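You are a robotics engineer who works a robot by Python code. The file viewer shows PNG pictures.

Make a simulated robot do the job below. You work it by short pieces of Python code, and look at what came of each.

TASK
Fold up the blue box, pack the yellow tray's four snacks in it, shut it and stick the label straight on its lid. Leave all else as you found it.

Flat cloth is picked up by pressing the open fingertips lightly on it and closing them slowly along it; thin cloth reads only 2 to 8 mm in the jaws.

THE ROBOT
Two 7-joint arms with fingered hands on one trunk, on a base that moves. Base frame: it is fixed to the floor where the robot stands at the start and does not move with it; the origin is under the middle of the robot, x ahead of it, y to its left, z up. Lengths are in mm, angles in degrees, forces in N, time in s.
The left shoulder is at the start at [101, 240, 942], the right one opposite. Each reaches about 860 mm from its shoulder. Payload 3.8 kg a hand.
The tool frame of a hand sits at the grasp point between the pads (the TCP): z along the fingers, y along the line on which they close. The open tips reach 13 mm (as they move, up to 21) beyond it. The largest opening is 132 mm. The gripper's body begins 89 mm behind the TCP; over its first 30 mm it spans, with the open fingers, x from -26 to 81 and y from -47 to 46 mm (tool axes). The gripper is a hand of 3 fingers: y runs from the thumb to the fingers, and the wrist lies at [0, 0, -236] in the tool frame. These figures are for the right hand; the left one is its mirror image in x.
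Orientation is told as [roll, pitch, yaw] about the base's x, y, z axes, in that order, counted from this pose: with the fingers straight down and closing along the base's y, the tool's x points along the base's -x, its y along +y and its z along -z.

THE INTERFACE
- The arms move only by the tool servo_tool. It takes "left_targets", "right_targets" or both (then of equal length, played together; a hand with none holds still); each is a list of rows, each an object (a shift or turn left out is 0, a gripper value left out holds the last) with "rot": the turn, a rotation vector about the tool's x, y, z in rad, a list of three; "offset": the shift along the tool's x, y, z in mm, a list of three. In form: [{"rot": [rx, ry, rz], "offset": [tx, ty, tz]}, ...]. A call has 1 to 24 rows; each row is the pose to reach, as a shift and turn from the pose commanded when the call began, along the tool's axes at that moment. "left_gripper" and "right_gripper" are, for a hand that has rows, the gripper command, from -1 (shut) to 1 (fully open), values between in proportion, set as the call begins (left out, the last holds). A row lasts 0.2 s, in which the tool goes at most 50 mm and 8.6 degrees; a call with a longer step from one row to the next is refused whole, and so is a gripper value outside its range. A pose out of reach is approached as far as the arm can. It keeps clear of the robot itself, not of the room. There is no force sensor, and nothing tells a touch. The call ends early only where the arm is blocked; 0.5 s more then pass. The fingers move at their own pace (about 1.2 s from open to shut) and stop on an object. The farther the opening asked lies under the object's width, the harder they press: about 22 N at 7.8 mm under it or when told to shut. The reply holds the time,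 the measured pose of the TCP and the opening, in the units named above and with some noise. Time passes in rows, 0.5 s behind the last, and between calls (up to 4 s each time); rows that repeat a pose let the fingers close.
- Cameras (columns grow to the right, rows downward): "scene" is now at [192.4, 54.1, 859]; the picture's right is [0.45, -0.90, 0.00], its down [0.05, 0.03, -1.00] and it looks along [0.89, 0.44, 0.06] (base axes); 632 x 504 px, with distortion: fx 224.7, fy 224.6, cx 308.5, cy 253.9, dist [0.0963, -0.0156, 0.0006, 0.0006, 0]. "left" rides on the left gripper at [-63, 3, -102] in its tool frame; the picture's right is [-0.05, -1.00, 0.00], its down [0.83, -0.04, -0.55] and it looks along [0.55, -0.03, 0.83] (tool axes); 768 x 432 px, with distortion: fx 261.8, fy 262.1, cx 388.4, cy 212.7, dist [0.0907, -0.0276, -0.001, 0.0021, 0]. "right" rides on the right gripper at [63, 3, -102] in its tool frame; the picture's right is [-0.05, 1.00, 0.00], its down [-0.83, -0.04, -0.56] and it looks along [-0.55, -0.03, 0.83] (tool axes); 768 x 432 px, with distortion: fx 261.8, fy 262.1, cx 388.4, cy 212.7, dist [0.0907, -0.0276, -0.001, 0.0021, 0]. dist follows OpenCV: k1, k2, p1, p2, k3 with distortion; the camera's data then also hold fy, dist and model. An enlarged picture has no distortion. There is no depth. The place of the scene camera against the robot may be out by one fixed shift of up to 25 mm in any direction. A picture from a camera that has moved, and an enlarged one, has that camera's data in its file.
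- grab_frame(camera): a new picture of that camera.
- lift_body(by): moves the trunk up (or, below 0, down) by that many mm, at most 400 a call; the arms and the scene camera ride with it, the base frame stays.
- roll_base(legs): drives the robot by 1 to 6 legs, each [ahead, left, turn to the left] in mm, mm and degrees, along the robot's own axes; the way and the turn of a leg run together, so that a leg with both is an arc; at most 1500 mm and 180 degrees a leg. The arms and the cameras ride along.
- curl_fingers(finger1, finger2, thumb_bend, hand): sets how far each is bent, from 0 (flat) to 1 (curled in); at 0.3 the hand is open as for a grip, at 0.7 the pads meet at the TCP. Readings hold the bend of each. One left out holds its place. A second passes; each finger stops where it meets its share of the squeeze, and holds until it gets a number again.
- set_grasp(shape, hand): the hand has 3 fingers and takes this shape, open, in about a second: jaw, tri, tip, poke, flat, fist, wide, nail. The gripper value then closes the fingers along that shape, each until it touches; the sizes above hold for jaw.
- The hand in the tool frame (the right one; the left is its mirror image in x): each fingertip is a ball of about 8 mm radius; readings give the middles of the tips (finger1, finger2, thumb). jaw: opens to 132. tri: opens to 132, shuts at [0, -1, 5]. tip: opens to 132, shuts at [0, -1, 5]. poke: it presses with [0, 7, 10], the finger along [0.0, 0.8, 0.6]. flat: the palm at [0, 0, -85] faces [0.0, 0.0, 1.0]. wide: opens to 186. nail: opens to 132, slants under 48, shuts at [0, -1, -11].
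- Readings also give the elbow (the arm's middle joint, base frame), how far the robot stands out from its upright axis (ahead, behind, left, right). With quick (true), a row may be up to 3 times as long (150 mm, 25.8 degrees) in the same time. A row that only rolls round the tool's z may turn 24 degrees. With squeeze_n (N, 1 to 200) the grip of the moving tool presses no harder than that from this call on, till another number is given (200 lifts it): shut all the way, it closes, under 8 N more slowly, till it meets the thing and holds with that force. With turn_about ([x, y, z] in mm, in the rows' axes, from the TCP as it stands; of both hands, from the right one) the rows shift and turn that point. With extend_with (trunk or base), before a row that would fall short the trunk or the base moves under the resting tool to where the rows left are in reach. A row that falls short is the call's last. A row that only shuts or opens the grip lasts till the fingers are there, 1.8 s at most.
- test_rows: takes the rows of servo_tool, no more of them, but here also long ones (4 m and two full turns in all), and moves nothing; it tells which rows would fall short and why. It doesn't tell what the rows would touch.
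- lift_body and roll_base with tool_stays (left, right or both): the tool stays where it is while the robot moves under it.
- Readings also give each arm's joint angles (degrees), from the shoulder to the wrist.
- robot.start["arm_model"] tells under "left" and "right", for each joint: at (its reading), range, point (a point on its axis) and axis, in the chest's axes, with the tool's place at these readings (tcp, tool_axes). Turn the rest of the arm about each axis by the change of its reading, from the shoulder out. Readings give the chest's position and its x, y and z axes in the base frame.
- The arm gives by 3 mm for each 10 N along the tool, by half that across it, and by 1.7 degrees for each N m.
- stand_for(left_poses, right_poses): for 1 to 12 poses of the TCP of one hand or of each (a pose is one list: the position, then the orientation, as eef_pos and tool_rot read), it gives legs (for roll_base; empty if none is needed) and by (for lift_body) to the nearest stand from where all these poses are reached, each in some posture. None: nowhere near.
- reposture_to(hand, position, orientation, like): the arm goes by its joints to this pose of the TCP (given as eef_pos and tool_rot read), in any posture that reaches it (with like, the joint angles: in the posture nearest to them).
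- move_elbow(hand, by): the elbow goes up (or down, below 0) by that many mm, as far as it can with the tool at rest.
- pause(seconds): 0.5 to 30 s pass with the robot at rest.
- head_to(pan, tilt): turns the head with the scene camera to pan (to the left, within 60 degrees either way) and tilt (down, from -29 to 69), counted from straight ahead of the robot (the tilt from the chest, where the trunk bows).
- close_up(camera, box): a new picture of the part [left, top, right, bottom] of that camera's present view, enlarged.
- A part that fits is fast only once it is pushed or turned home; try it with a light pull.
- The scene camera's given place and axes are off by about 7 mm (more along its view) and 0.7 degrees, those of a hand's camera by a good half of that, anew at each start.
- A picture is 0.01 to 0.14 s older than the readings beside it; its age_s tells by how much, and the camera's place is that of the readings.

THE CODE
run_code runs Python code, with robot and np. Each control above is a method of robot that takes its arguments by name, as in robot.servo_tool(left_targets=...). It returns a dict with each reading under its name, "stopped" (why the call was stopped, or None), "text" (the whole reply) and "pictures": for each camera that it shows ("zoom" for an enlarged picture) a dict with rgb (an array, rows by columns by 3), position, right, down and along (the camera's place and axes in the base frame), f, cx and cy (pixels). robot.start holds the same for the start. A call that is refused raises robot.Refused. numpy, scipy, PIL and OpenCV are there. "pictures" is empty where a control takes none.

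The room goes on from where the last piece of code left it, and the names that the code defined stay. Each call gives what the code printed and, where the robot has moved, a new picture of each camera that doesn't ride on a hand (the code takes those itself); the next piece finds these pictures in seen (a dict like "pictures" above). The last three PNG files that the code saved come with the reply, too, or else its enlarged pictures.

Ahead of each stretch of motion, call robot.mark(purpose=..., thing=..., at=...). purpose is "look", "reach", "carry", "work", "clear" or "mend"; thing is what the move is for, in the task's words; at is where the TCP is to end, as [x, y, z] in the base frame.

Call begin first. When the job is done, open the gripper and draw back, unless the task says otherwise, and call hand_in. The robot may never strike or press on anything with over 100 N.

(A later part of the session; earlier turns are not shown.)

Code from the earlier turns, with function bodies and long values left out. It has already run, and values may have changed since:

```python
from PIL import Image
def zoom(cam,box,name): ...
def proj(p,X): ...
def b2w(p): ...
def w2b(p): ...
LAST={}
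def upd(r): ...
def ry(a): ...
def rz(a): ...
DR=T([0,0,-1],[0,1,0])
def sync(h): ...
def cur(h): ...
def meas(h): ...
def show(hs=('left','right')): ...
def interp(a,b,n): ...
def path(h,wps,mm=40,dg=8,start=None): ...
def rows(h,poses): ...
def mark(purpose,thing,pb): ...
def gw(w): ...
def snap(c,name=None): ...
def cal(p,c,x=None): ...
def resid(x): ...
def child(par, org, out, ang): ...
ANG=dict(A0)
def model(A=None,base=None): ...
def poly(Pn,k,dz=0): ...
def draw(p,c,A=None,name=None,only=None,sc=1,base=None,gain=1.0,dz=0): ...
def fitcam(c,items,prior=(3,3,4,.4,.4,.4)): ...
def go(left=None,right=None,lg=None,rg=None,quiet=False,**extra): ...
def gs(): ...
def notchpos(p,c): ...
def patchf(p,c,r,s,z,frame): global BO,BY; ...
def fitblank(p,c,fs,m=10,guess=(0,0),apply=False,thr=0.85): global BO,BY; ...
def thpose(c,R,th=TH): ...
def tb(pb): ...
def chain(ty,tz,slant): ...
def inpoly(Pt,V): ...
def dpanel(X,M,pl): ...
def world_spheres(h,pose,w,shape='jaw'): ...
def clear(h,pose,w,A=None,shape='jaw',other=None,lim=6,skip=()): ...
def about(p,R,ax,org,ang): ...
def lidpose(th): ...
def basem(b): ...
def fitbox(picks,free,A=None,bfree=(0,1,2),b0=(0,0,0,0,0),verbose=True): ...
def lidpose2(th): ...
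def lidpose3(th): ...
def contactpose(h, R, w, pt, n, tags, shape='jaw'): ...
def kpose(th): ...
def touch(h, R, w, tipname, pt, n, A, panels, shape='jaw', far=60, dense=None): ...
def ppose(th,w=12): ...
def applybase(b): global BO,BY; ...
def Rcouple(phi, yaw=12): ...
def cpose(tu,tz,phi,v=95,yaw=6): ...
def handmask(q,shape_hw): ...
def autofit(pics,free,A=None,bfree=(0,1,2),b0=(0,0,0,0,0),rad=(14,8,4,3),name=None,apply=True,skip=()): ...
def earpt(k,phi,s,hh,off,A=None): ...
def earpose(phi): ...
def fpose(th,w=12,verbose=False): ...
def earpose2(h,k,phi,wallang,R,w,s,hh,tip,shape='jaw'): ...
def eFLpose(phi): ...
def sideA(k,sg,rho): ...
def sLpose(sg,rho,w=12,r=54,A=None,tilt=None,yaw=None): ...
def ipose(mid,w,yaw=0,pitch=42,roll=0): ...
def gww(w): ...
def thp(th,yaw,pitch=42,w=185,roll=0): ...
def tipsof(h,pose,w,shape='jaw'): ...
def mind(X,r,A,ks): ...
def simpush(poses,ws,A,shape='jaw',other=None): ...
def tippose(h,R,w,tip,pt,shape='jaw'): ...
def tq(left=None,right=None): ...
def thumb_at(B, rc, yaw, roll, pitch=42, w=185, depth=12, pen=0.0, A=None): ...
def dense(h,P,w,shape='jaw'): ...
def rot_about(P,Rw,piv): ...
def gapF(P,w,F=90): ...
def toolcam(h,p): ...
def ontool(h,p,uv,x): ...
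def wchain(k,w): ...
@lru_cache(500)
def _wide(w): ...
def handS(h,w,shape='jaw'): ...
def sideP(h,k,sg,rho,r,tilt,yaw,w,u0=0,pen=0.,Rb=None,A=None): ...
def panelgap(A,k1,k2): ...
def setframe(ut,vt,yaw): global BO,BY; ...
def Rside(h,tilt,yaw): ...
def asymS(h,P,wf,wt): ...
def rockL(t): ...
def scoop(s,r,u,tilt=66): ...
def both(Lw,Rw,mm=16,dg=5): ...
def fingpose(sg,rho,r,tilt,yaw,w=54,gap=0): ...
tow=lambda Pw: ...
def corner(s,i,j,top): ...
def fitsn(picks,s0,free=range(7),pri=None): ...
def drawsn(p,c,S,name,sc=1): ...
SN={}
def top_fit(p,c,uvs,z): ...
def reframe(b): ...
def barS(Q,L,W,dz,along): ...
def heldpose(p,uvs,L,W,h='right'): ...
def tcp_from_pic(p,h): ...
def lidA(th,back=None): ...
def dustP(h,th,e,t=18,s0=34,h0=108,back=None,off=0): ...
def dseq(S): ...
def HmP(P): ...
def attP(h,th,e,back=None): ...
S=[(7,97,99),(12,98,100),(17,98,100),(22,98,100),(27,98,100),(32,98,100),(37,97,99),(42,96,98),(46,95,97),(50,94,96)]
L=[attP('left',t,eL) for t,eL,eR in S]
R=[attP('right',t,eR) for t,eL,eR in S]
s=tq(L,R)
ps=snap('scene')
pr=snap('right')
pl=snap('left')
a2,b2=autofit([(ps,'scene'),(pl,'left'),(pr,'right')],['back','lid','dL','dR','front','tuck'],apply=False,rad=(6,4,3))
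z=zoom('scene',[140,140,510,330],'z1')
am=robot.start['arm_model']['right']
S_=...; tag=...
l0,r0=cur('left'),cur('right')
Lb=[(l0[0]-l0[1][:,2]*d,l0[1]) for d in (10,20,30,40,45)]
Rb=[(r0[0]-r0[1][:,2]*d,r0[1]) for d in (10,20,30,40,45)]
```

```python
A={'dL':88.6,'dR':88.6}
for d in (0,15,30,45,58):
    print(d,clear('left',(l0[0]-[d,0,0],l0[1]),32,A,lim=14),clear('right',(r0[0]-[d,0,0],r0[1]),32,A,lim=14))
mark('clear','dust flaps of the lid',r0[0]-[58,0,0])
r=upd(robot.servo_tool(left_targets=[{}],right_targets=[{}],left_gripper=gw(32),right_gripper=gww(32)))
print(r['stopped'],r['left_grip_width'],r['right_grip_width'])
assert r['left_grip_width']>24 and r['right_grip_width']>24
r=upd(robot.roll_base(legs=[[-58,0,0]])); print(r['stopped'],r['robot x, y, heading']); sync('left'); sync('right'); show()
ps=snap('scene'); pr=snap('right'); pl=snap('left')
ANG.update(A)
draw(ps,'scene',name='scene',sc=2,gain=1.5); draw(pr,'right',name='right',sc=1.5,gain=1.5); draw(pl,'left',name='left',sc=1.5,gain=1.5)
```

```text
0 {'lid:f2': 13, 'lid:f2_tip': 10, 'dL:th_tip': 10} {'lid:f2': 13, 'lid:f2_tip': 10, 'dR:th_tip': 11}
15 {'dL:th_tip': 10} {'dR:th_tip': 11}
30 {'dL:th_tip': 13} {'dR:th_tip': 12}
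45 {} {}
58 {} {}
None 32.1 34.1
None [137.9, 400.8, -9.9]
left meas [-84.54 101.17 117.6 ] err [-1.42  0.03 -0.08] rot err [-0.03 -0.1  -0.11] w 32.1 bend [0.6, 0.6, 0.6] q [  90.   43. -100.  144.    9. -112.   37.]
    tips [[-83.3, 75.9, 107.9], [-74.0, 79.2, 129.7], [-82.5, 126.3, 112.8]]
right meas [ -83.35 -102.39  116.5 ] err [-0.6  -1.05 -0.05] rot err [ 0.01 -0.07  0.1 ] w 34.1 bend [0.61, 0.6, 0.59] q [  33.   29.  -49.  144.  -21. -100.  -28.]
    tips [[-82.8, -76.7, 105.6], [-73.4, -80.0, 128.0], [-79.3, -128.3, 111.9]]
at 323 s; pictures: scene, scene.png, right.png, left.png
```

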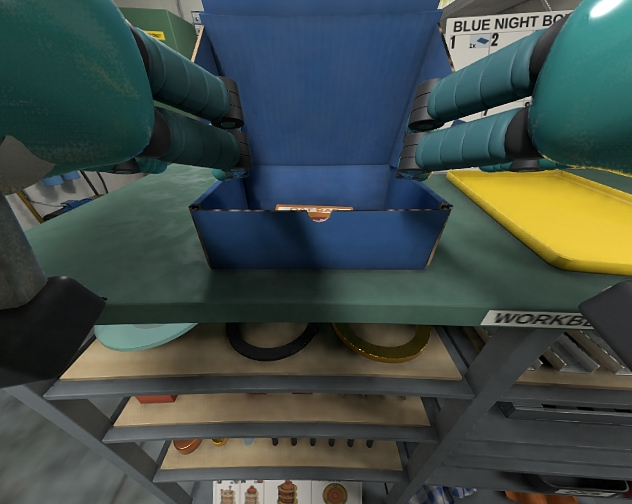

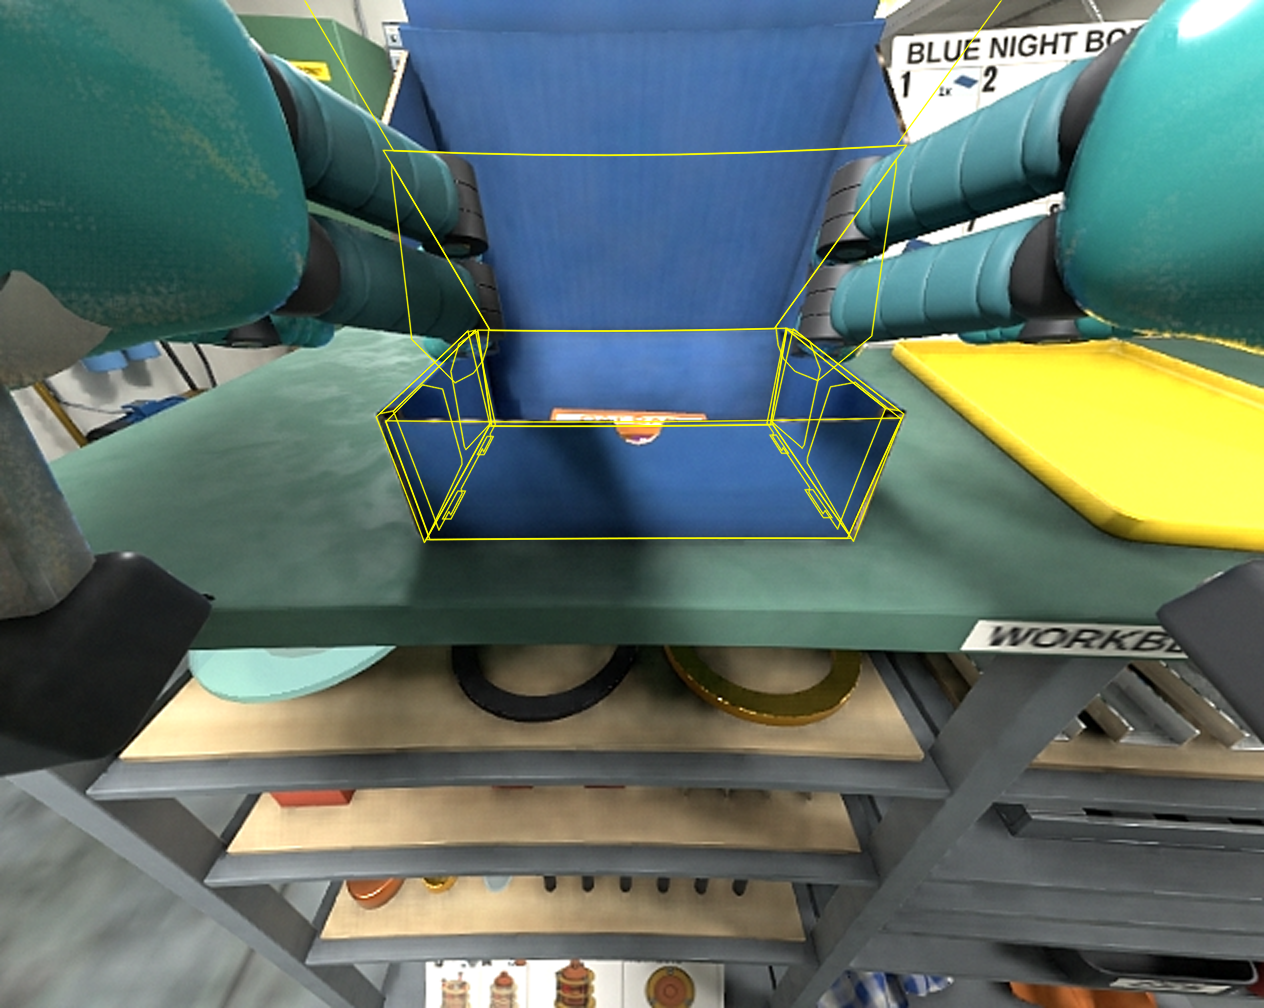

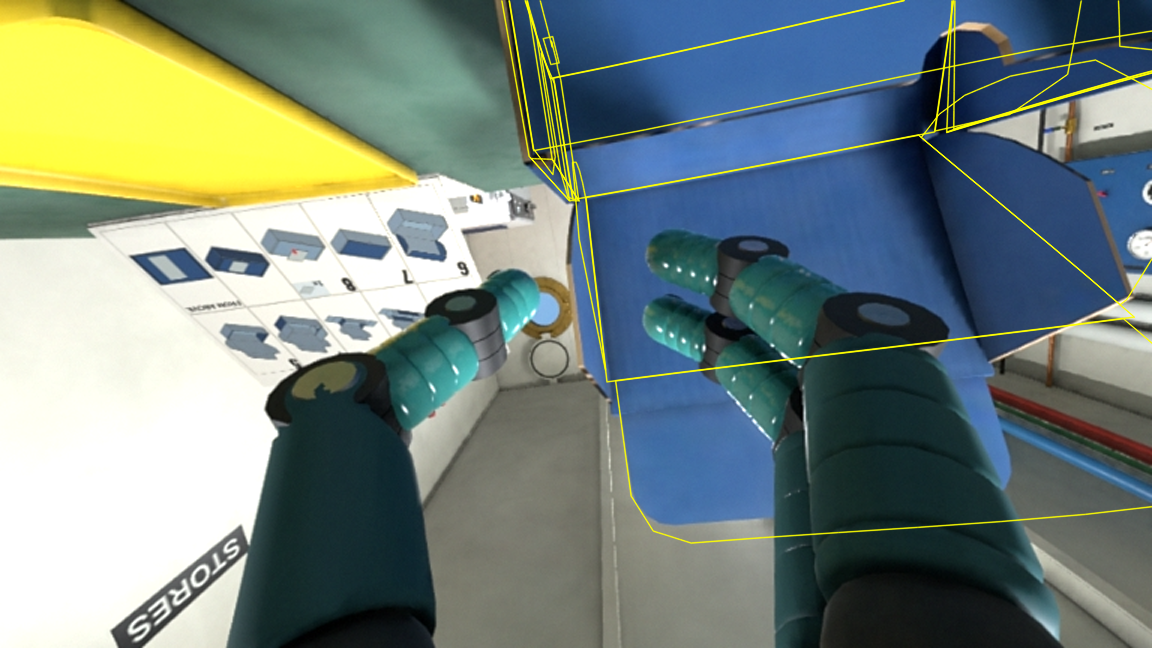

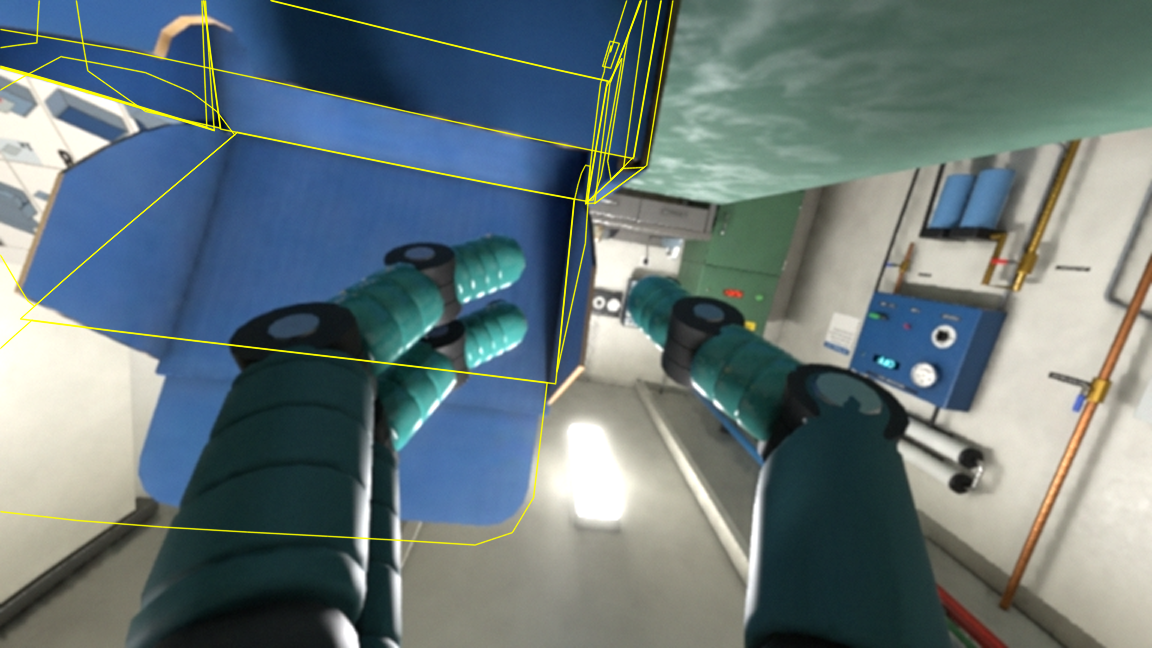

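```python
a2,b2=autofit([(ps,'scene'),(pl,'left'),(pr,'right')],['back','lid','dL','dR','front','tuck'],A={**lidA(18),'dL':80,'dR':80},apply=False,rad=(20,12,6,4,3))
print('theta',a2['back']+a2['lid']-90)
zl=zoom('right',[560,40,768,260],'zl'); zr=zoom('left',[0,40,208,260],'zr')
draw(ps,'scene',a2,name='scene',sc=2,base=basem(b2),gain=1.5)
im=np.hstack([np.clip((z['rgb']/255.)**0.6*255,0,255).astype(np.uint8) for z in (zl,zr)]); Image.fromarray(im).save('zz.png')
im=np.vstack([draw(pr,'right',a2,sc=1.5,base=basem(b2),gain=1.5), draw(pl,'left',a2,sc=1.5,base=basem(b2),gain=1.5)]); Image.fromarray(im).save('hands.png')
```

```text
{'back': 82.6, 'lid': 29.0, 'dL': 79.0, 'dR': 79.7, 'front': 83.9, 'tuck': -0.3} base [ 0.74 -0.45 -0.41  0.    0.  ] n 418 median res 0.66
theta 21.56801142489465
at 323 s; pictures: scene.png, zz.png, hands.png
```

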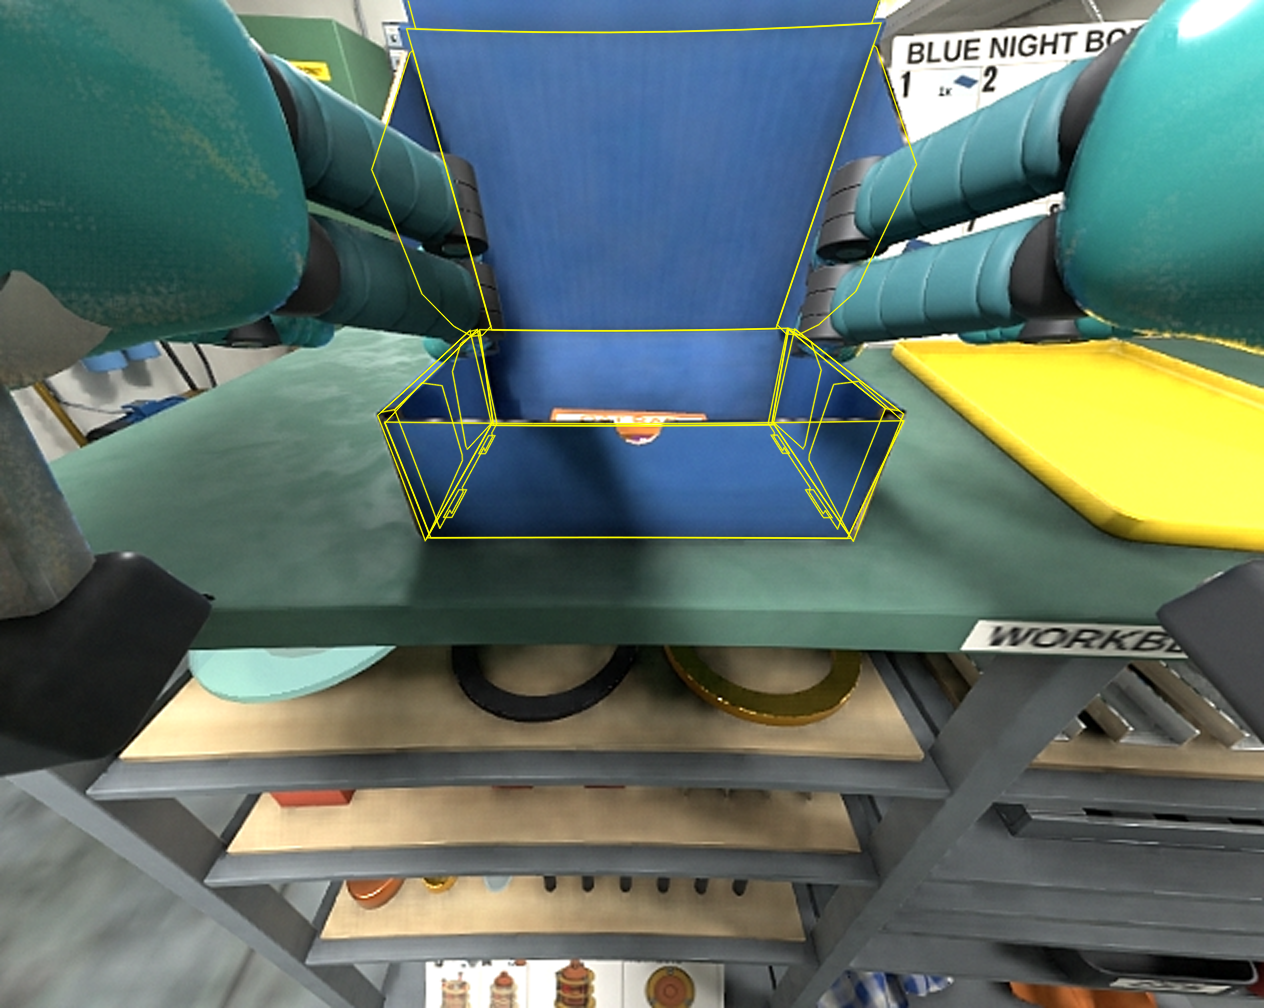

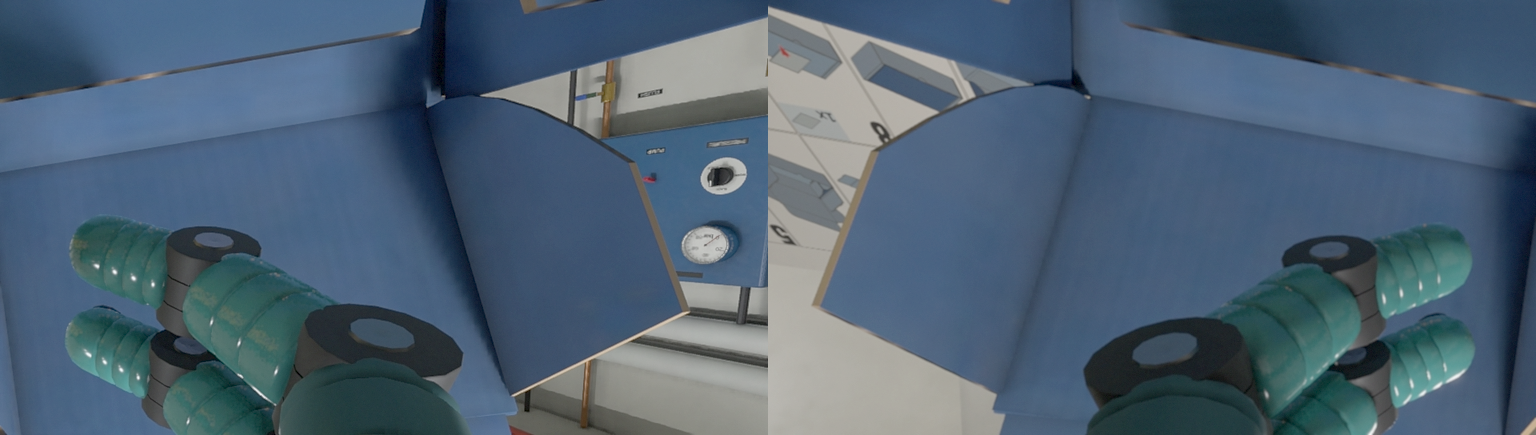

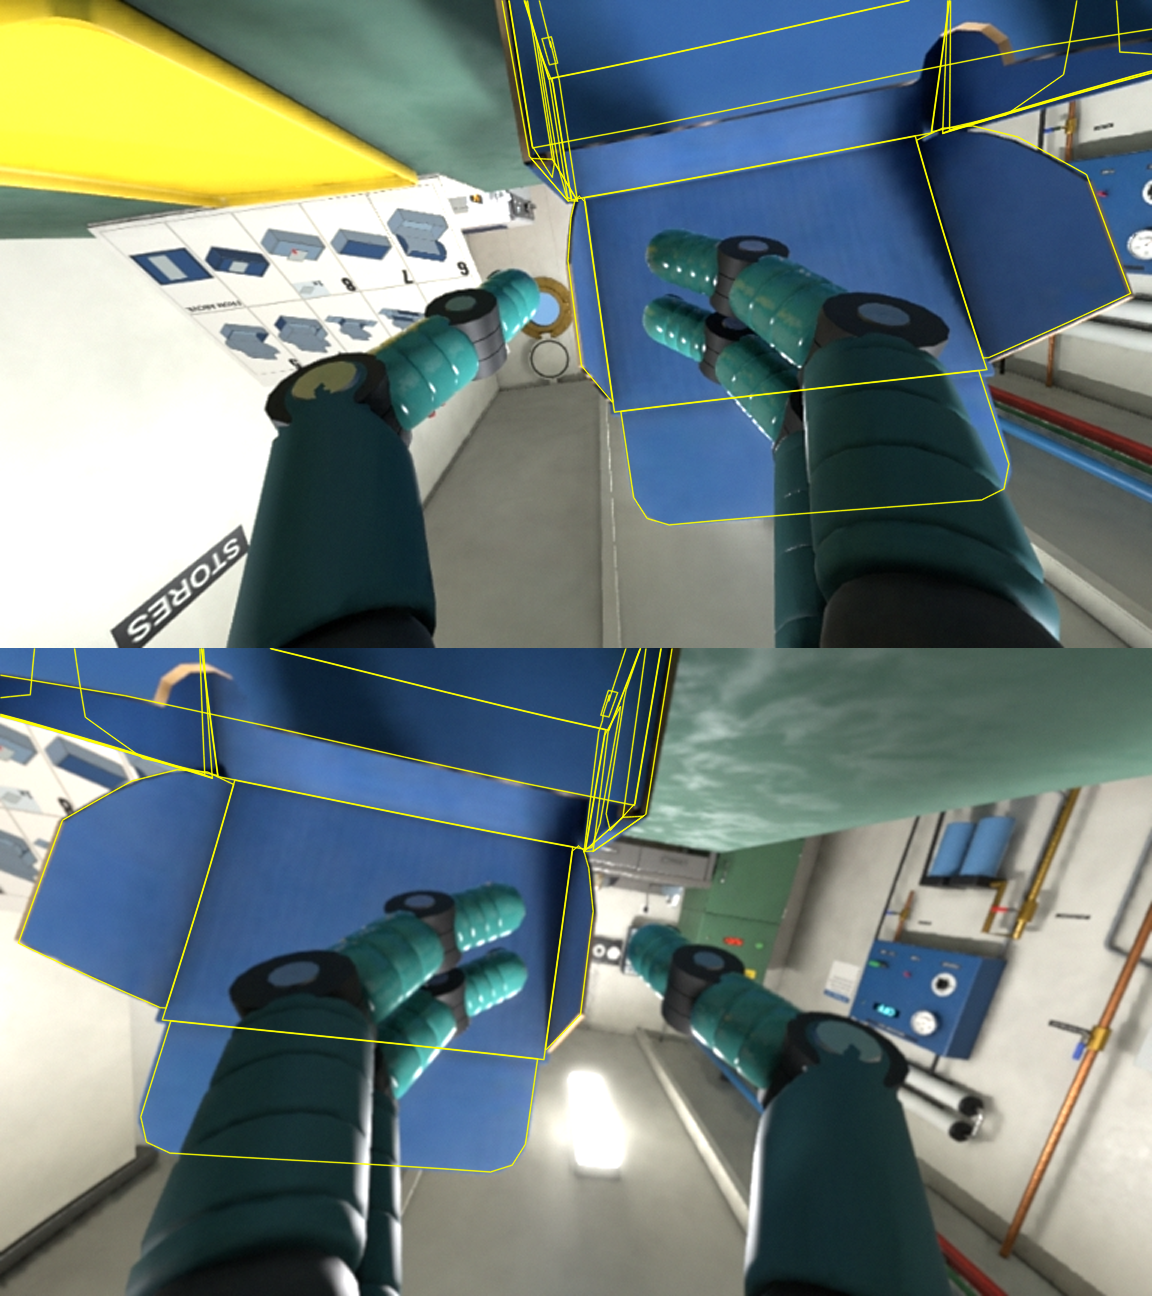

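```python
reframe(b2); ANG.update(a2)
def zat(cam,pb,half,gam=0.6,only=None):
    p=globals()[{'left':'pl','right':'pr','scene':'ps'}[cam]]; q=cal(p,cam); U=proj(q,b2w(np.array([pb],float)))[0]
    H,W=p['rgb'].shape[:2]; hw=half; hh=half*H/W
    z=robot.close_up(camera=cam,box=[int(U[0]-hw),int(U[1]-hh),int(U[0]+hw),int(U[1]+hh)])['pictures']['zoom']
    return z,np.clip((z['rgb']/255.)**gam*255,0,255).astype(np.uint8)
Z=[zat('right',(55,108,76),50),zat('left',(55,-108,76),50),zat('right',(55,-108,80),50),zat('left',(55,108,80),50)]
Image.fromarray(np.vstack([np.hstack([Z[0][1],Z[1][1]]),np.hstack([Z[2][1],Z[3][1]])])).save('zz.png')
```

```text
box in table frame [-52.1  -50.43   0.  ] 0.4
at 323 s; pictures: zz.png
```

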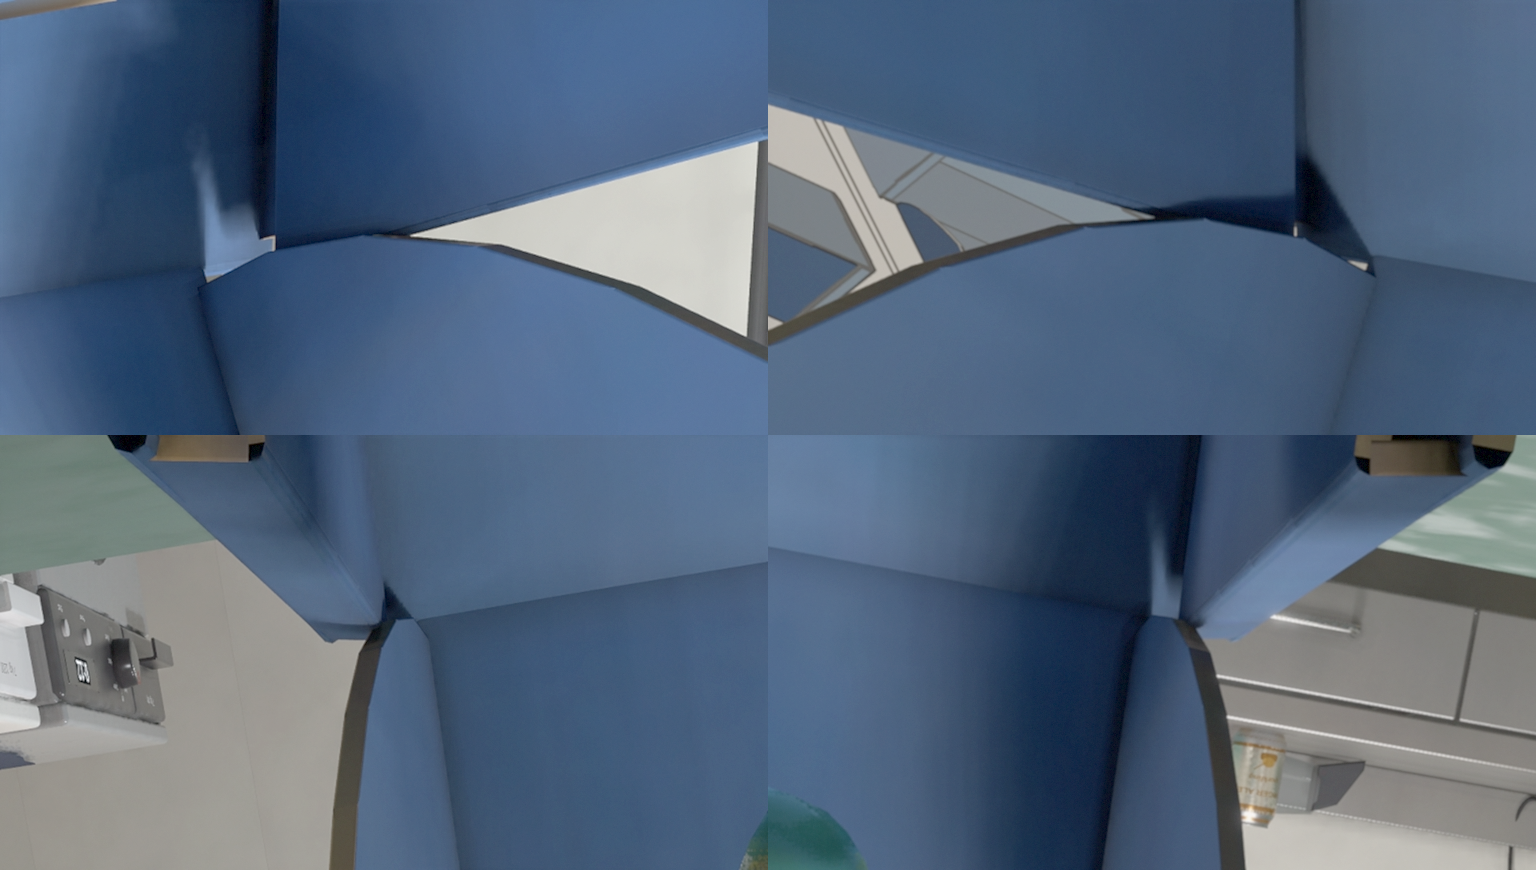

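```python
def eprof(th): return float(np.interp(th,[21.6,26,33,43],[79.5,83.5,86.5,88.6]))
def st(th,ph): return {**lidA(th),'tuck':ph,'dL':eprof(th),'dR':eprof(th)}
RLs=Rside('left',38,0)
LP=tippose('left',RLs,60,'f',(-24,116,77.5)); LP0=tippose('left',RLs,60,'f',(-24,116,83.5)); LPa=tippose('left',RLs,60,'f',(-28,118,98))
for th,ph in [(21.6,0),(26,27),(30,28),(35,30),(40,33),(45,35),(52,50),(59,88),(66,102),(70,100),(80,85),(90,80)]:
    print(th,clear('left',LP0,60,st(th,ph),lim=6,skip=('sL','r1L','r2L','eFL','eBL')))
l0=cur('left'); m=interp(l0,LPa,10)
PL=path('left',[(m[4][0]+[-8,8,6],m[4][1]),LPa],mm=30,dg=8)
for q in PL: print(q[0].round(),clear('left',q,60,lim=14),clear('left',q,32,lim=14))
print(tq(left=PL+[LP0,LP]))
print(ry(30)@np.array([0,0,-1.]), DR)
```

```text
21.6 {'dL:f2': 3}
26 {'dL:f2': 2, 'dL:f2_tip': 3}
30 {'dL:f2': 1, 'dL:f2_tip': 1}
35 {'dL:f2': 2, 'dL:f2_tip': 1}
40 {'dL:f1': 6, 'dL:f2': 4, 'dL:f2_tip': 1}
45 {'dL:f1': 4, 'dL:f1_tip': 4, 'dL:f2': 5, 'dL:f2_tip': 1}
52 {'dL:f1': 4, 'dL:f1_tip': 1, 'dL:f2': 5, 'dL:f2_tip': 1}
59 {'dL:f1': 5, 'dL:f1_tip': 1, 'dL:f2': 5, 'dL:f2_tip': 2}
66 {'dL:f1': 5, 'dL:f1_tip': 2, 'dL:f2': 5, 'dL:f2_tip': 2}
70 {'dL:f1': 5, 'dL:f1_tip': 2, 'dL:f2': 6, 'dL:f2_tip': 2}
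80 {'lid:f1_tip': 5, 'lid:f2_tip': 5, 'dL:f1_tip': 2, 'dL:f2_tip': 2}
90 {}
[-81. 108. 115.] {} {}
[-76. 114. 112.] {} {}
[-72. 121. 109.] {} {}
[-68. 127. 107.] {} {}
[-64. 134. 104.] {} {}
[-57. 137.  99.] {} {}
[-50. 141.  94.] {} {'r1L:f1_tip': 14}
[-43. 144.  89.] {} {'sL:f1_tip': 13, 'r1L:f1_tip': 12, 'r2L:f1_tip': 13}
[-35. 147.  83.] {'dL:f2': 5, 'dL:f2_tip': 12} {'eFL:f1_tip': 13, 'dL:f2': 9, 'sL:f1_tip': 11, 'r1L:f1_tip': 10, 'r1L:f2_tip': 13, 'r2L:f1_tip': 13}
[-28. 151.  78.] {'dL:f2': 3, 'dL:f2_tip': 5} {'eFL:f1_tip': 13, 'dL:f2': 8, 'dL:f2_tip': 12, 'sL:f1_tip': 11, 'sL:f2_tip': 11, 'r1L:f1_tip': 10, 'r1L:f2_tip': 10, 'r2L:f1_tip': 14, 'r2L:f2_tip': 14}
every row is in reach
[-0.5   0.   -0.87] [[-1.  0.  0.]
 [ 0.  1.  0.]
 [ 0.  0. -1.]]
at 323 s; pictures: scene
```

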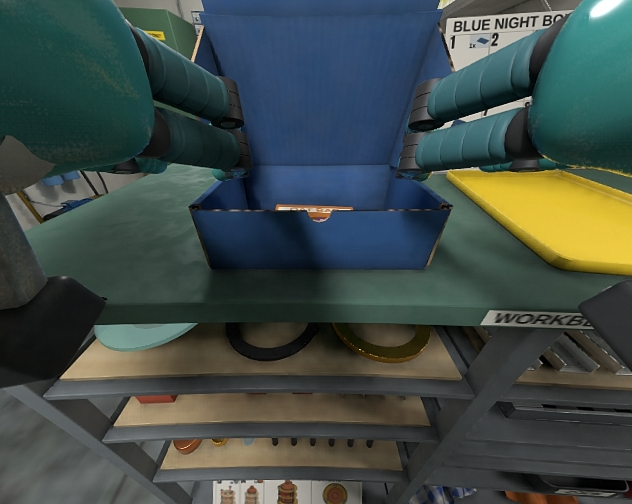

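```python
mark('reach','tuck flap of the lid',(25,-45,270))
r=upd(robot.curl_fingers(finger1=1.0,finger2=0.3,thumb_bend=0.18,hand='right'))
print(r['stopped'],r['right_bend'],r['right_shape'])
pm,Rm=meas('right')
TT=np.array([Rm.T@(w2b(np.array(t,float))-pm) for t in r['right_fingertips']]); print(TT)
pr=snap('right')
```

```text
None [0.86, 0.37, 0.38] fingers
[[1076.84 -444.95  -70.87]
 [1076.46 -368.24 -113.79]
 [1052.83 -489.55  -84.47]]
at 324 s; pictures: scene, right.png
```

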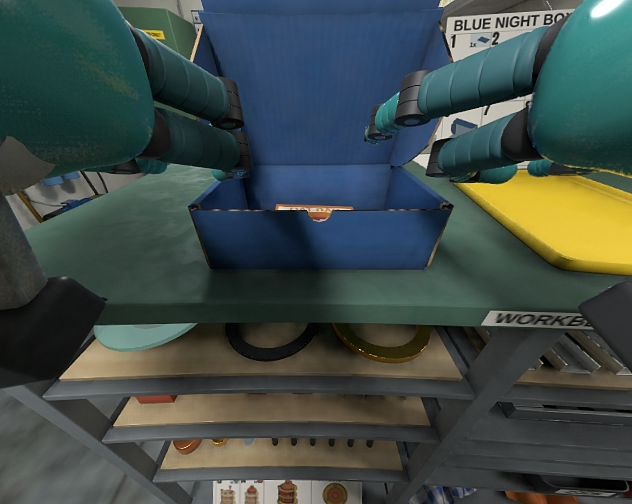

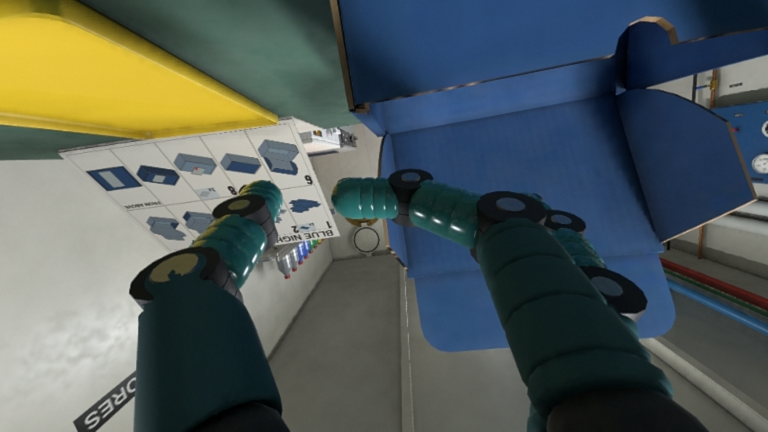

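```python
r=robot.grab_frame(camera='right'); pr=r['pictures']['right']; Image.fromarray(pr['rgb']).save('right.png')
print(r['text'][:1500]); print(LAST['right_fingertips'])
```

```text
taken
[[12.4, -17.7, -17.6], [-12.4, 62.9, 7.2], [-0.1, -63.5, 4.7]]
at 324 s; pictures: right.png
```

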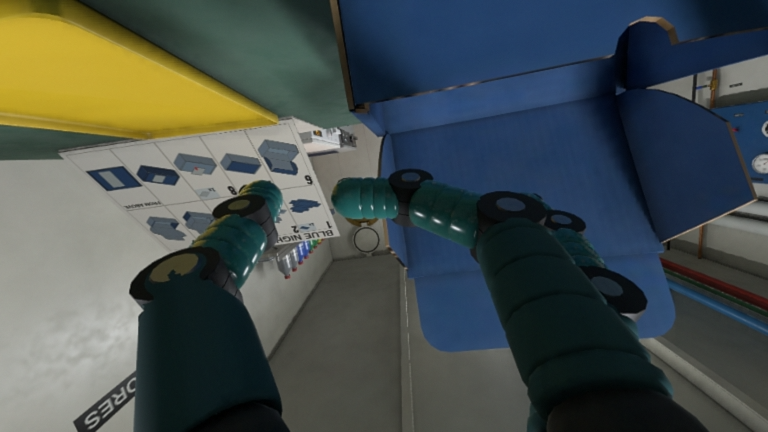

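```python
def Rp(psi,tilt=6): return ry(-psi)@Rside('right',tilt,0)
def fpose(pt,psi,tilt=6,tip=None):
    R=Rp(psi,tilt); return (np.array(pt,float)-R@(F2 if tip is None else tip),R)
F2=np.array([-12.4,74,5.])
def rclear(P,A=None,lim=10,wf=132,wt=165,other=None,skipf2=False):
    out={}
    for pre,w in (('f2',wf),('th',wt),('f1',0),('body',0),('cam',0)):
        for k,v in clear('right',P,w,A,lim=lim,other=other).items():
            if k.split(':')[1].startswith(pre) and not(skipf2 and k=='tuck:f2_tip'): out[k]=v
    return out
RLs=Rside('left',42,0)
LP=tippose('left',RLs,60,'f',(-38,116.5,76.5)); LP0=tippose('left',RLs,60,'f',(-38,116.5,83.5)); LPa=tippose('left',RLs,60,'f',(-41,118,97))
for th,ph in [(21.6,0),(30,28),(40,33),(45,35),(52,50),(59,88),(70,100),(80,85)]:
    print(th,clear('left',LP0,60,st(th,ph),lim=6,skip=('sL','r1L','r2L','eFL','eBL')))
l0=cur('left'); m=interp(l0,LPa,10)
PL=path('left',[(m[4][0]+[-6,8,6],m[4][1]),LPa],mm=30,dg=8)
print([clear('left',q,60,lim=8) for q in PL])
r0=cur('right'); HV=fpose((24,20,288),16)
m=interp(r0,HV,10)
PR=path('right',[((-62,-78,215),m[5][1]),fpose((-22,14,288),25),HV],mm=36,dg=8)
for q in PR: print(q[0].round(),(q[0]+q[1]@F2).round(),rclear(q,lim=14),rclear(q,lim=14,wf=110,wt=110))
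print(len(PL),len(PR),tq(PL+[LP0,LP],PR))
def ball(th,ph,r,off=0):
    M=model(st(th,ph))['tuck'][0]; return M[:3,3]+M[:3,0]*r-M[:3,2]*(9.5+off)
KEY=np.array([(21.6,0,16),(22,14,16),(26,26,17),(35,30,19),(45,36,22),(52,50,26),(56,70,30),(59,88,34),(62,99,37),(66,102,39),(70,101,40)])
def tuckP(th,ph,psi,v=20,r0=55,off=0):
    r=r0-8*np.radians((th+ph-21.6)-(psi-16)); B=ball(th,ph,r,off); B[1]=v; return fpose(B,psi),r
oth=world_spheres('left',LP,60,'jaw')
TP=[]
for th,ph,psi in KEY:
    P,r_=tuckP(th,ph,psi); TP.append(P); M=model(st(th,ph))['tuck'][0]
    print(th,ph,round(r_),'ball',(P[0]+P[1]@F2).round(),'tip',(M[:3,3]+66.5*M[:3,0]).round()[[0,2]],rclear(P,st(th,ph),other=oth,skipf2=True))
print(tq(right=PR[::2]+TP))
```

```text
21.6 {}
30 {}
40 {'dL:f2': 5, 'dL:f2_tip': 5}
45 {'dL:f2_tip': 3}
52 {'dL:f1_tip': 4, 'dL:f2_tip': 2}
59 {'dL:f1_tip': 2, 'dL:f2_tip': 2}
70 {'dL:f1_tip': 2, 'dL:f2_tip': 2}
80 {'dL:f1_tip': 3, 'dL:f2_tip': 3}
[{}, {}, {}, {}, {}, {}, {}, {}, {}, {}]
[-78. -96. 141.] [-66. -23. 157.] {} {}
[-72. -90. 166.] [-60. -17. 180.] {} {}
[-67. -84. 190.] [-55. -11. 203.] {} {}
[-62. -78. 215.] [-50.  -5. 226.] {} {}
[-52. -72. 237.] [-40.   2. 246.] {} {}
[-42. -66. 259.] [-31.   8. 267.] {} {}
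[-32. -60. 280.] [-22.  14. 288.] {} {}
[-10. -57. 281.] [  1.  17. 288.] {'tuck:f2_tip': 11} {'tuck:f2_tip': 10}
[ 13. -54. 282.] [ 24.  20. 288.] {'tuck:f1_tip': -2} {'tuck:f1_tip': -2}
10 9 right hand would fall short: row 3, 4, 5, 6, 7, 8, 9, 10, 11, 12 (row 3: the arm would meet the robot's body; short by 25.0 mm and 8.0 degrees; another posture of the arm
21.6 0.0 55 ball [ 18.  20. 262.] tip [  5. 270.] {'tuck:f2': 4, 'tuck:f1': 3, 'tuck:f1_tip': 3}
22.0 14.0 53 ball [  5.  20. 256.] tip [-11. 261.] {'tuck:f2': 7, 'tuck:f1': 0, 'tuck:f1_tip': 1}
26.0 26.0 51 ball [-15.  20. 242.] tip [-33. 244.] {'tuck:f1': -1, 'tuck:f1_tip': -2}
35.0 30.0 49 ball [-41.  20. 221.] tip [-61. 220.] {'tuck:f1': -1, 'tuck:f1_tip': -4}
45.0 36.0 48 ball [-66.  20. 192.] tip [-86. 186.] {'tuck:f1': 0, 'tuck:f1_tip': -6}
52.0 50.0 45 ball [-78.  20. 162.] tip [-97. 148.] {'tuck:f1': 5, 'tuck:f1_tip': -6}
56.0 70.0 42 ball [-78.  20. 137.] tip [-92. 115.] {'tuck:f1_tip': -4}
59.0 88.0 40 ball [-72.  20. 119.] tip [-78.  92.] {'tuck:f1_tip': 3}
62.0 99.0 38 ball [-67.  20. 107.] tip [-67.  78.] {'front:f1_tip': 7, 'tuck:f1_tip': 8}
66.0 102.0 38 ball [-67.  20.  97.] tip [-64.  67.] {'front:f1_tip': -4}
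70.0 101.0 37 ball [-69.  20.  87.] tip [-64.  56.] {'front:f2_tip': 9, 'front:f1': 5, 'front:f1_tip': -6}
right hand would fall short: row 2, 3, 4, 5, 6, 7, 8, 9, 10, 11, 12, 13, 14, 15 (row 2: the arm would meet the robot's body; short by 25.0 mm and 8.0 degrees; another pos
at 324 s; pictures: scene
```

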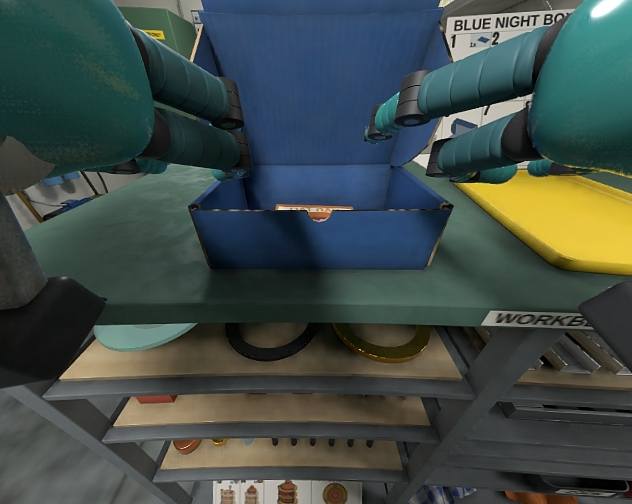

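```python
def polysph(pts,rs,x):
    out=[]
    for a_,b_,r_ in zip(pts[:-1],pts[1:],rs):
        for t in np.linspace(0,1,6): out.append([x,*(np.array(a_)*(1-t)+np.array(b_)*t),r_])
    return np.array(out)
F1S=polysph([(29,-89),(37,-38),(6,-22),(-18,-18)],(11,10,9),12.4)
def rsph(P,wf=132,wt=165):
    S1,t1=handS('right',wf,'jaw'); S2,t2=handS('right',wt,'jaw')
    k1=np.array([not t.startswith(('th','f1')) for t in t1]); k2=np.array([t.startswith('th') for t in t2])
    S=np.vstack([S1[k1],S2[k2],F1S]); tag=np.concatenate([t1[k1],t2[k2],['f1']*len(F1S)])
    return P[0]+S[:,:3]@P[1].T,S[:,3],tag
def rclear(P,A=None,lim=10,wf=132,wt=165,other=None,skipf2=False):
    X,r,tag=rsph(P,wf,wt); out={}
    def rec(k,dd):
        for t in sorted(set(tag)):
            m=dd[tag==t].min()
            if m<lim and not(skipf2 and k=='tuck' and t=='f2_tip'): out[k+':'+str(t)]=round(float(m))
    for k,(M,pl) in model(A).items():
        if not k.startswith('slot'): rec(k,dpanel(X,M,pl)-r)
    if other is not None: rec('other',(np.linalg.norm(X[:,None]-other[0][None],axis=2)-other[1][None]).min(1)-r)
    return out
def fpose(pt,psi,tilt=3,tip=None):
    R=Rp(psi,tilt); return (np.array(pt,float)-R@(F2 if tip is None else tip),R)
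TP=[]
for th,ph,psi in KEY:
    P,r_=tuckP(th,ph,psi); TP.append(P)
    print(th,ph,round(r_),'ball',(P[0]+P[1]@F2).round(),rclear(P,st(th,ph),other=oth,skipf2=True))
HV=fpose((26,20,290),14); m=interp(r0,HV,10)
for via in [((-45,-115,140),m[4][1]),((-40,-125,150),rz(10)@m[4][1]),((-50,-135,170),rz(15)@m[5][1])]:
    PR=path('right',[via,fpose((-24,-15,288),22),HV],mm=36,dg=8)
    print(via[0],len(PR),[rclear(q,lim=8) for q in PR]); print(robot.test_rows(right_targets=rows('right',PR+TP))['text'].split('\n')[0][:330])
```

```text
21.6 0.0 55 ball [ 18.  20. 262.] {'tuck:f1': 6, 'tuck:f2': 4}
22.0 14.0 53 ball [  5.  20. 256.] {'tuck:f1': 4, 'tuck:f2': 7}
26.0 26.0 51 ball [-15.  20. 242.] {'tuck:f1': 4}
35.0 30.0 49 ball [-41.  20. 221.] {'tuck:f1': 5}
45.0 36.0 48 ball [-66.  20. 192.] {'tuck:f1': 7}
52.0 50.0 45 ball [-78.  20. 162.] {}
56.0 70.0 42 ball [-78.  20. 137.] {}
59.0 88.0 40 ball [-72.  20. 119.] {}
62.0 99.0 38 ball [-67.  20. 107.] {}
66.0 102.0 38 ball [-67.  20.  97.] {}
70.0 101.0 37 ball [-69.  20.  87.] {'front:f2_tip': 9}
(-45, -115, 140) 11 [{}, {}, {}, {}, {}, {}, {}, {}, {}, {}, {}]
every row is in reach
(-40, -125, 150) 10 [{}, {}, {}, {}, {}, {}, {}, {}, {}, {}]
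every row is in reach
(-50, -135, 170) 11 [{}, {}, {}, {}, {}, {}, {}, {}, {}, {}, {}]
right hand would fall short: row 2, 3, 4, 5, 6, 7, 8, 9, 10, 11, 12, 13, 14, 15, 16, 17, 18, 19, 20, 21 (row 2: the arm would meet the robot's body; short by 17.0 mm and 9.0 degrees; another posture of the arm reaches the last pose; with extend_with the robot looks for a place from which the rows are in reach)
at 324 s; pictures: scene
```

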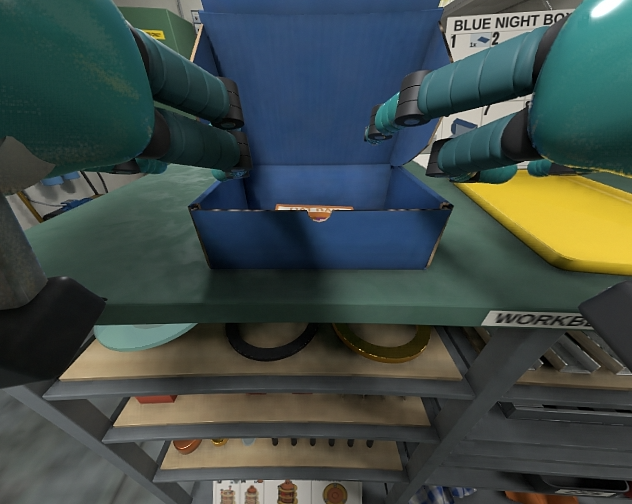

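```python
PR=path('right',[((-50,-112,138),m[4][1]),fpose((-26,-5,288),22),HV],mm=36,dg=8)
cl=[rclear(q,lim=16) for q in PR]+[rclear(q,lim=16,wf=110,wt=110) for q in PR]; print(cl)
s=tq(PL,PR); print(s); assert 'every row' in s and min([99]+[v for c in cl for v in c.values()])>=8
mark('reach','tuck flap of the lid',HV[0])
go(PL,PR,lg=gw(60))
print(LAST['right_fingertips'])
ps=snap('scene'); pr=snap('right'); pl=snap('left')
draw(ps,'scene',name='scene',sc=2,gain=1.3); draw(pr,'right',name='right',sc=1.5,gain=1.3); draw(pl,'left',name='left',sc=1.5,gain=1.3)
```

```text
[{}, {}, {}, {}, {}, {}, {}, {}, {}, {'tuck:f2_tip': 12}, {}, {}, {}, {}, {}, {}, {}, {}, {}, {}, {'tuck:f2_tip': 12}, {}]
every row is in reach
left meas [-41.11 148.69  75.8 ] err [-0.11 -0.69  0.73] rot err [-0.2   0.2   0.05] w 60.0 bend [0.52, 0.52, 0.52] q [  42.   22.    6.   97.   70. -114.  -54.]
    tips [[-52.8, 116.7, 97.1], [-28.9, 117.1, 97.5], [-41.3, 174.8, 47.1]]
right meas [ 12.74 -52.16 287.2 ] err [-0.96  2.   -0.89] rot err [ 0.1   0.3  -0.03] w 63.6 bend [1.0, 0.3, 0.25] q [ 104.   41.  -55.   82.   88. -104.  -26.]
    tips [[-9.4, -77.0, 325.8], [24.0, 22.1, 289.6], [13.4, -140.2, 284.0]]
[[12.3, -22.5, -44.0], [-11.4, 74.1, 4.3], [0.0, -88.1, -1.5]]
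Traceback (most recent call last):
  File "code208", line 8, in <module>
    draw(ps,'scene',name='scene',sc=2,gain=1.3); draw(pr,'right',name='right',sc=1.5,gain=1.3); draw(pl,'left',name='left',sc=1.5,gain=1.3)
    ~~~~^^^^^^^^^^^^^^^^^^^^^^^^^^^^^^^^^^^^^^^
  File "code27", line 31, in draw
    q=cal(p,c); Pn=model(A,base); im=cv2.resize(np.clip(p['rgb']*float(gain),0,255).astype(np.uint8),None,fx=sc,fy=sc,interpolation=cv2.INTER_CUBIC)
  File "code22", line 5, in cal
    q=dict(p); M=Rm(p); M=Rot.from_matrix(M).as_matrix()
                 ~~^^^
TypeError: 'numpy.ndarray' object is not callable
at 329 s; pictures: scene, scene.png, right.png, left.png
```

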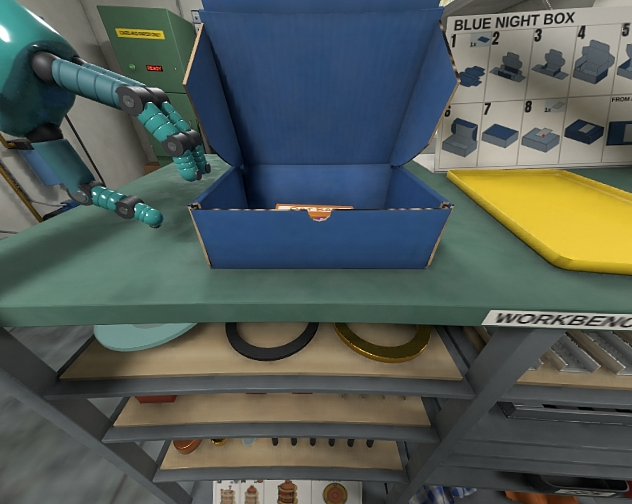

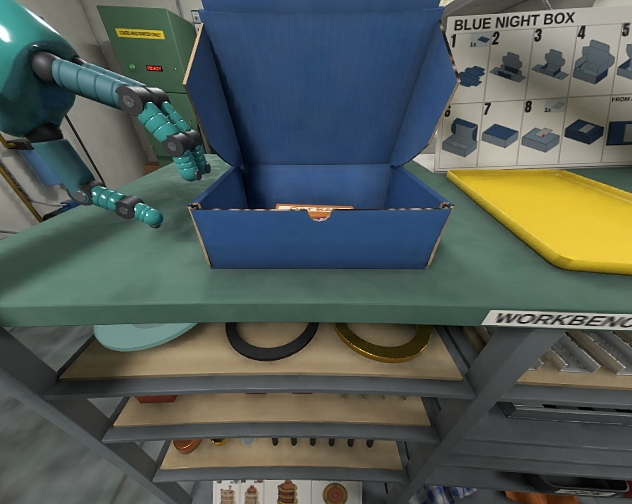

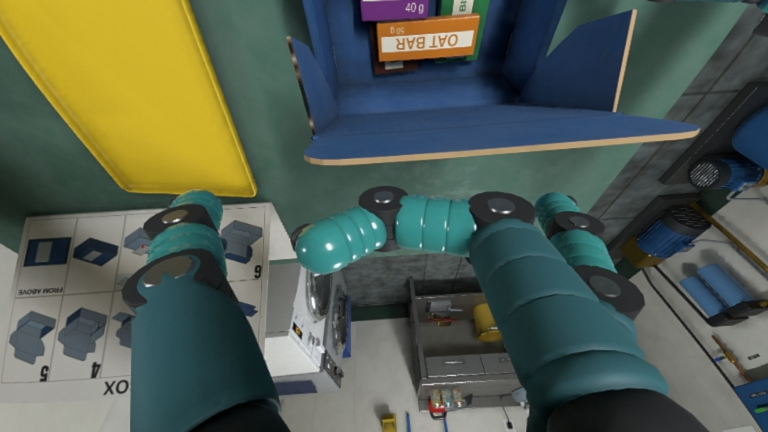

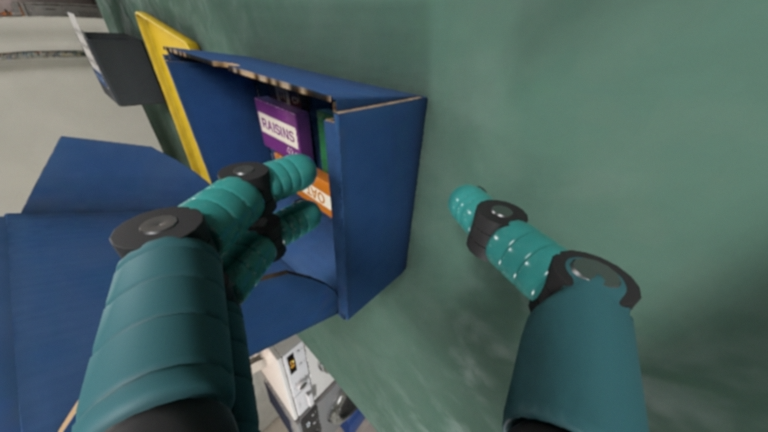

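```python
def Rm(p): return np.array([p['right'],p['down'],p['along']],float)
a2,b2=autofit([(ps,'scene'),(pl,'left'),(pr,'right')],['back','lid','dL','dR','front','tuck'],apply=False,rad=(6,4,3))
print('theta',a2['back']+a2['lid']-90)
draw(ps,'scene',a2,name='scene',sc=2,base=basem(b2),gain=1.3); draw(pr,'right',a2,name='right',sc=1.5,base=basem(b2),gain=1.3); draw(pl,'left',a2,name='left',sc=1.5,base=basem(b2),gain=1.3)
```

```text
{'back': 82.7, 'lid': 29.0, 'dL': 78.3, 'dR': 80.0, 'front': 84.9, 'tuck': -0.1} base [ 0.23  0.08 -0.18  0.    0.  ] n 548 median res 0.84
theta 21.72513056455375
at 329 s; pictures: scene.png, right.png, left.png
```

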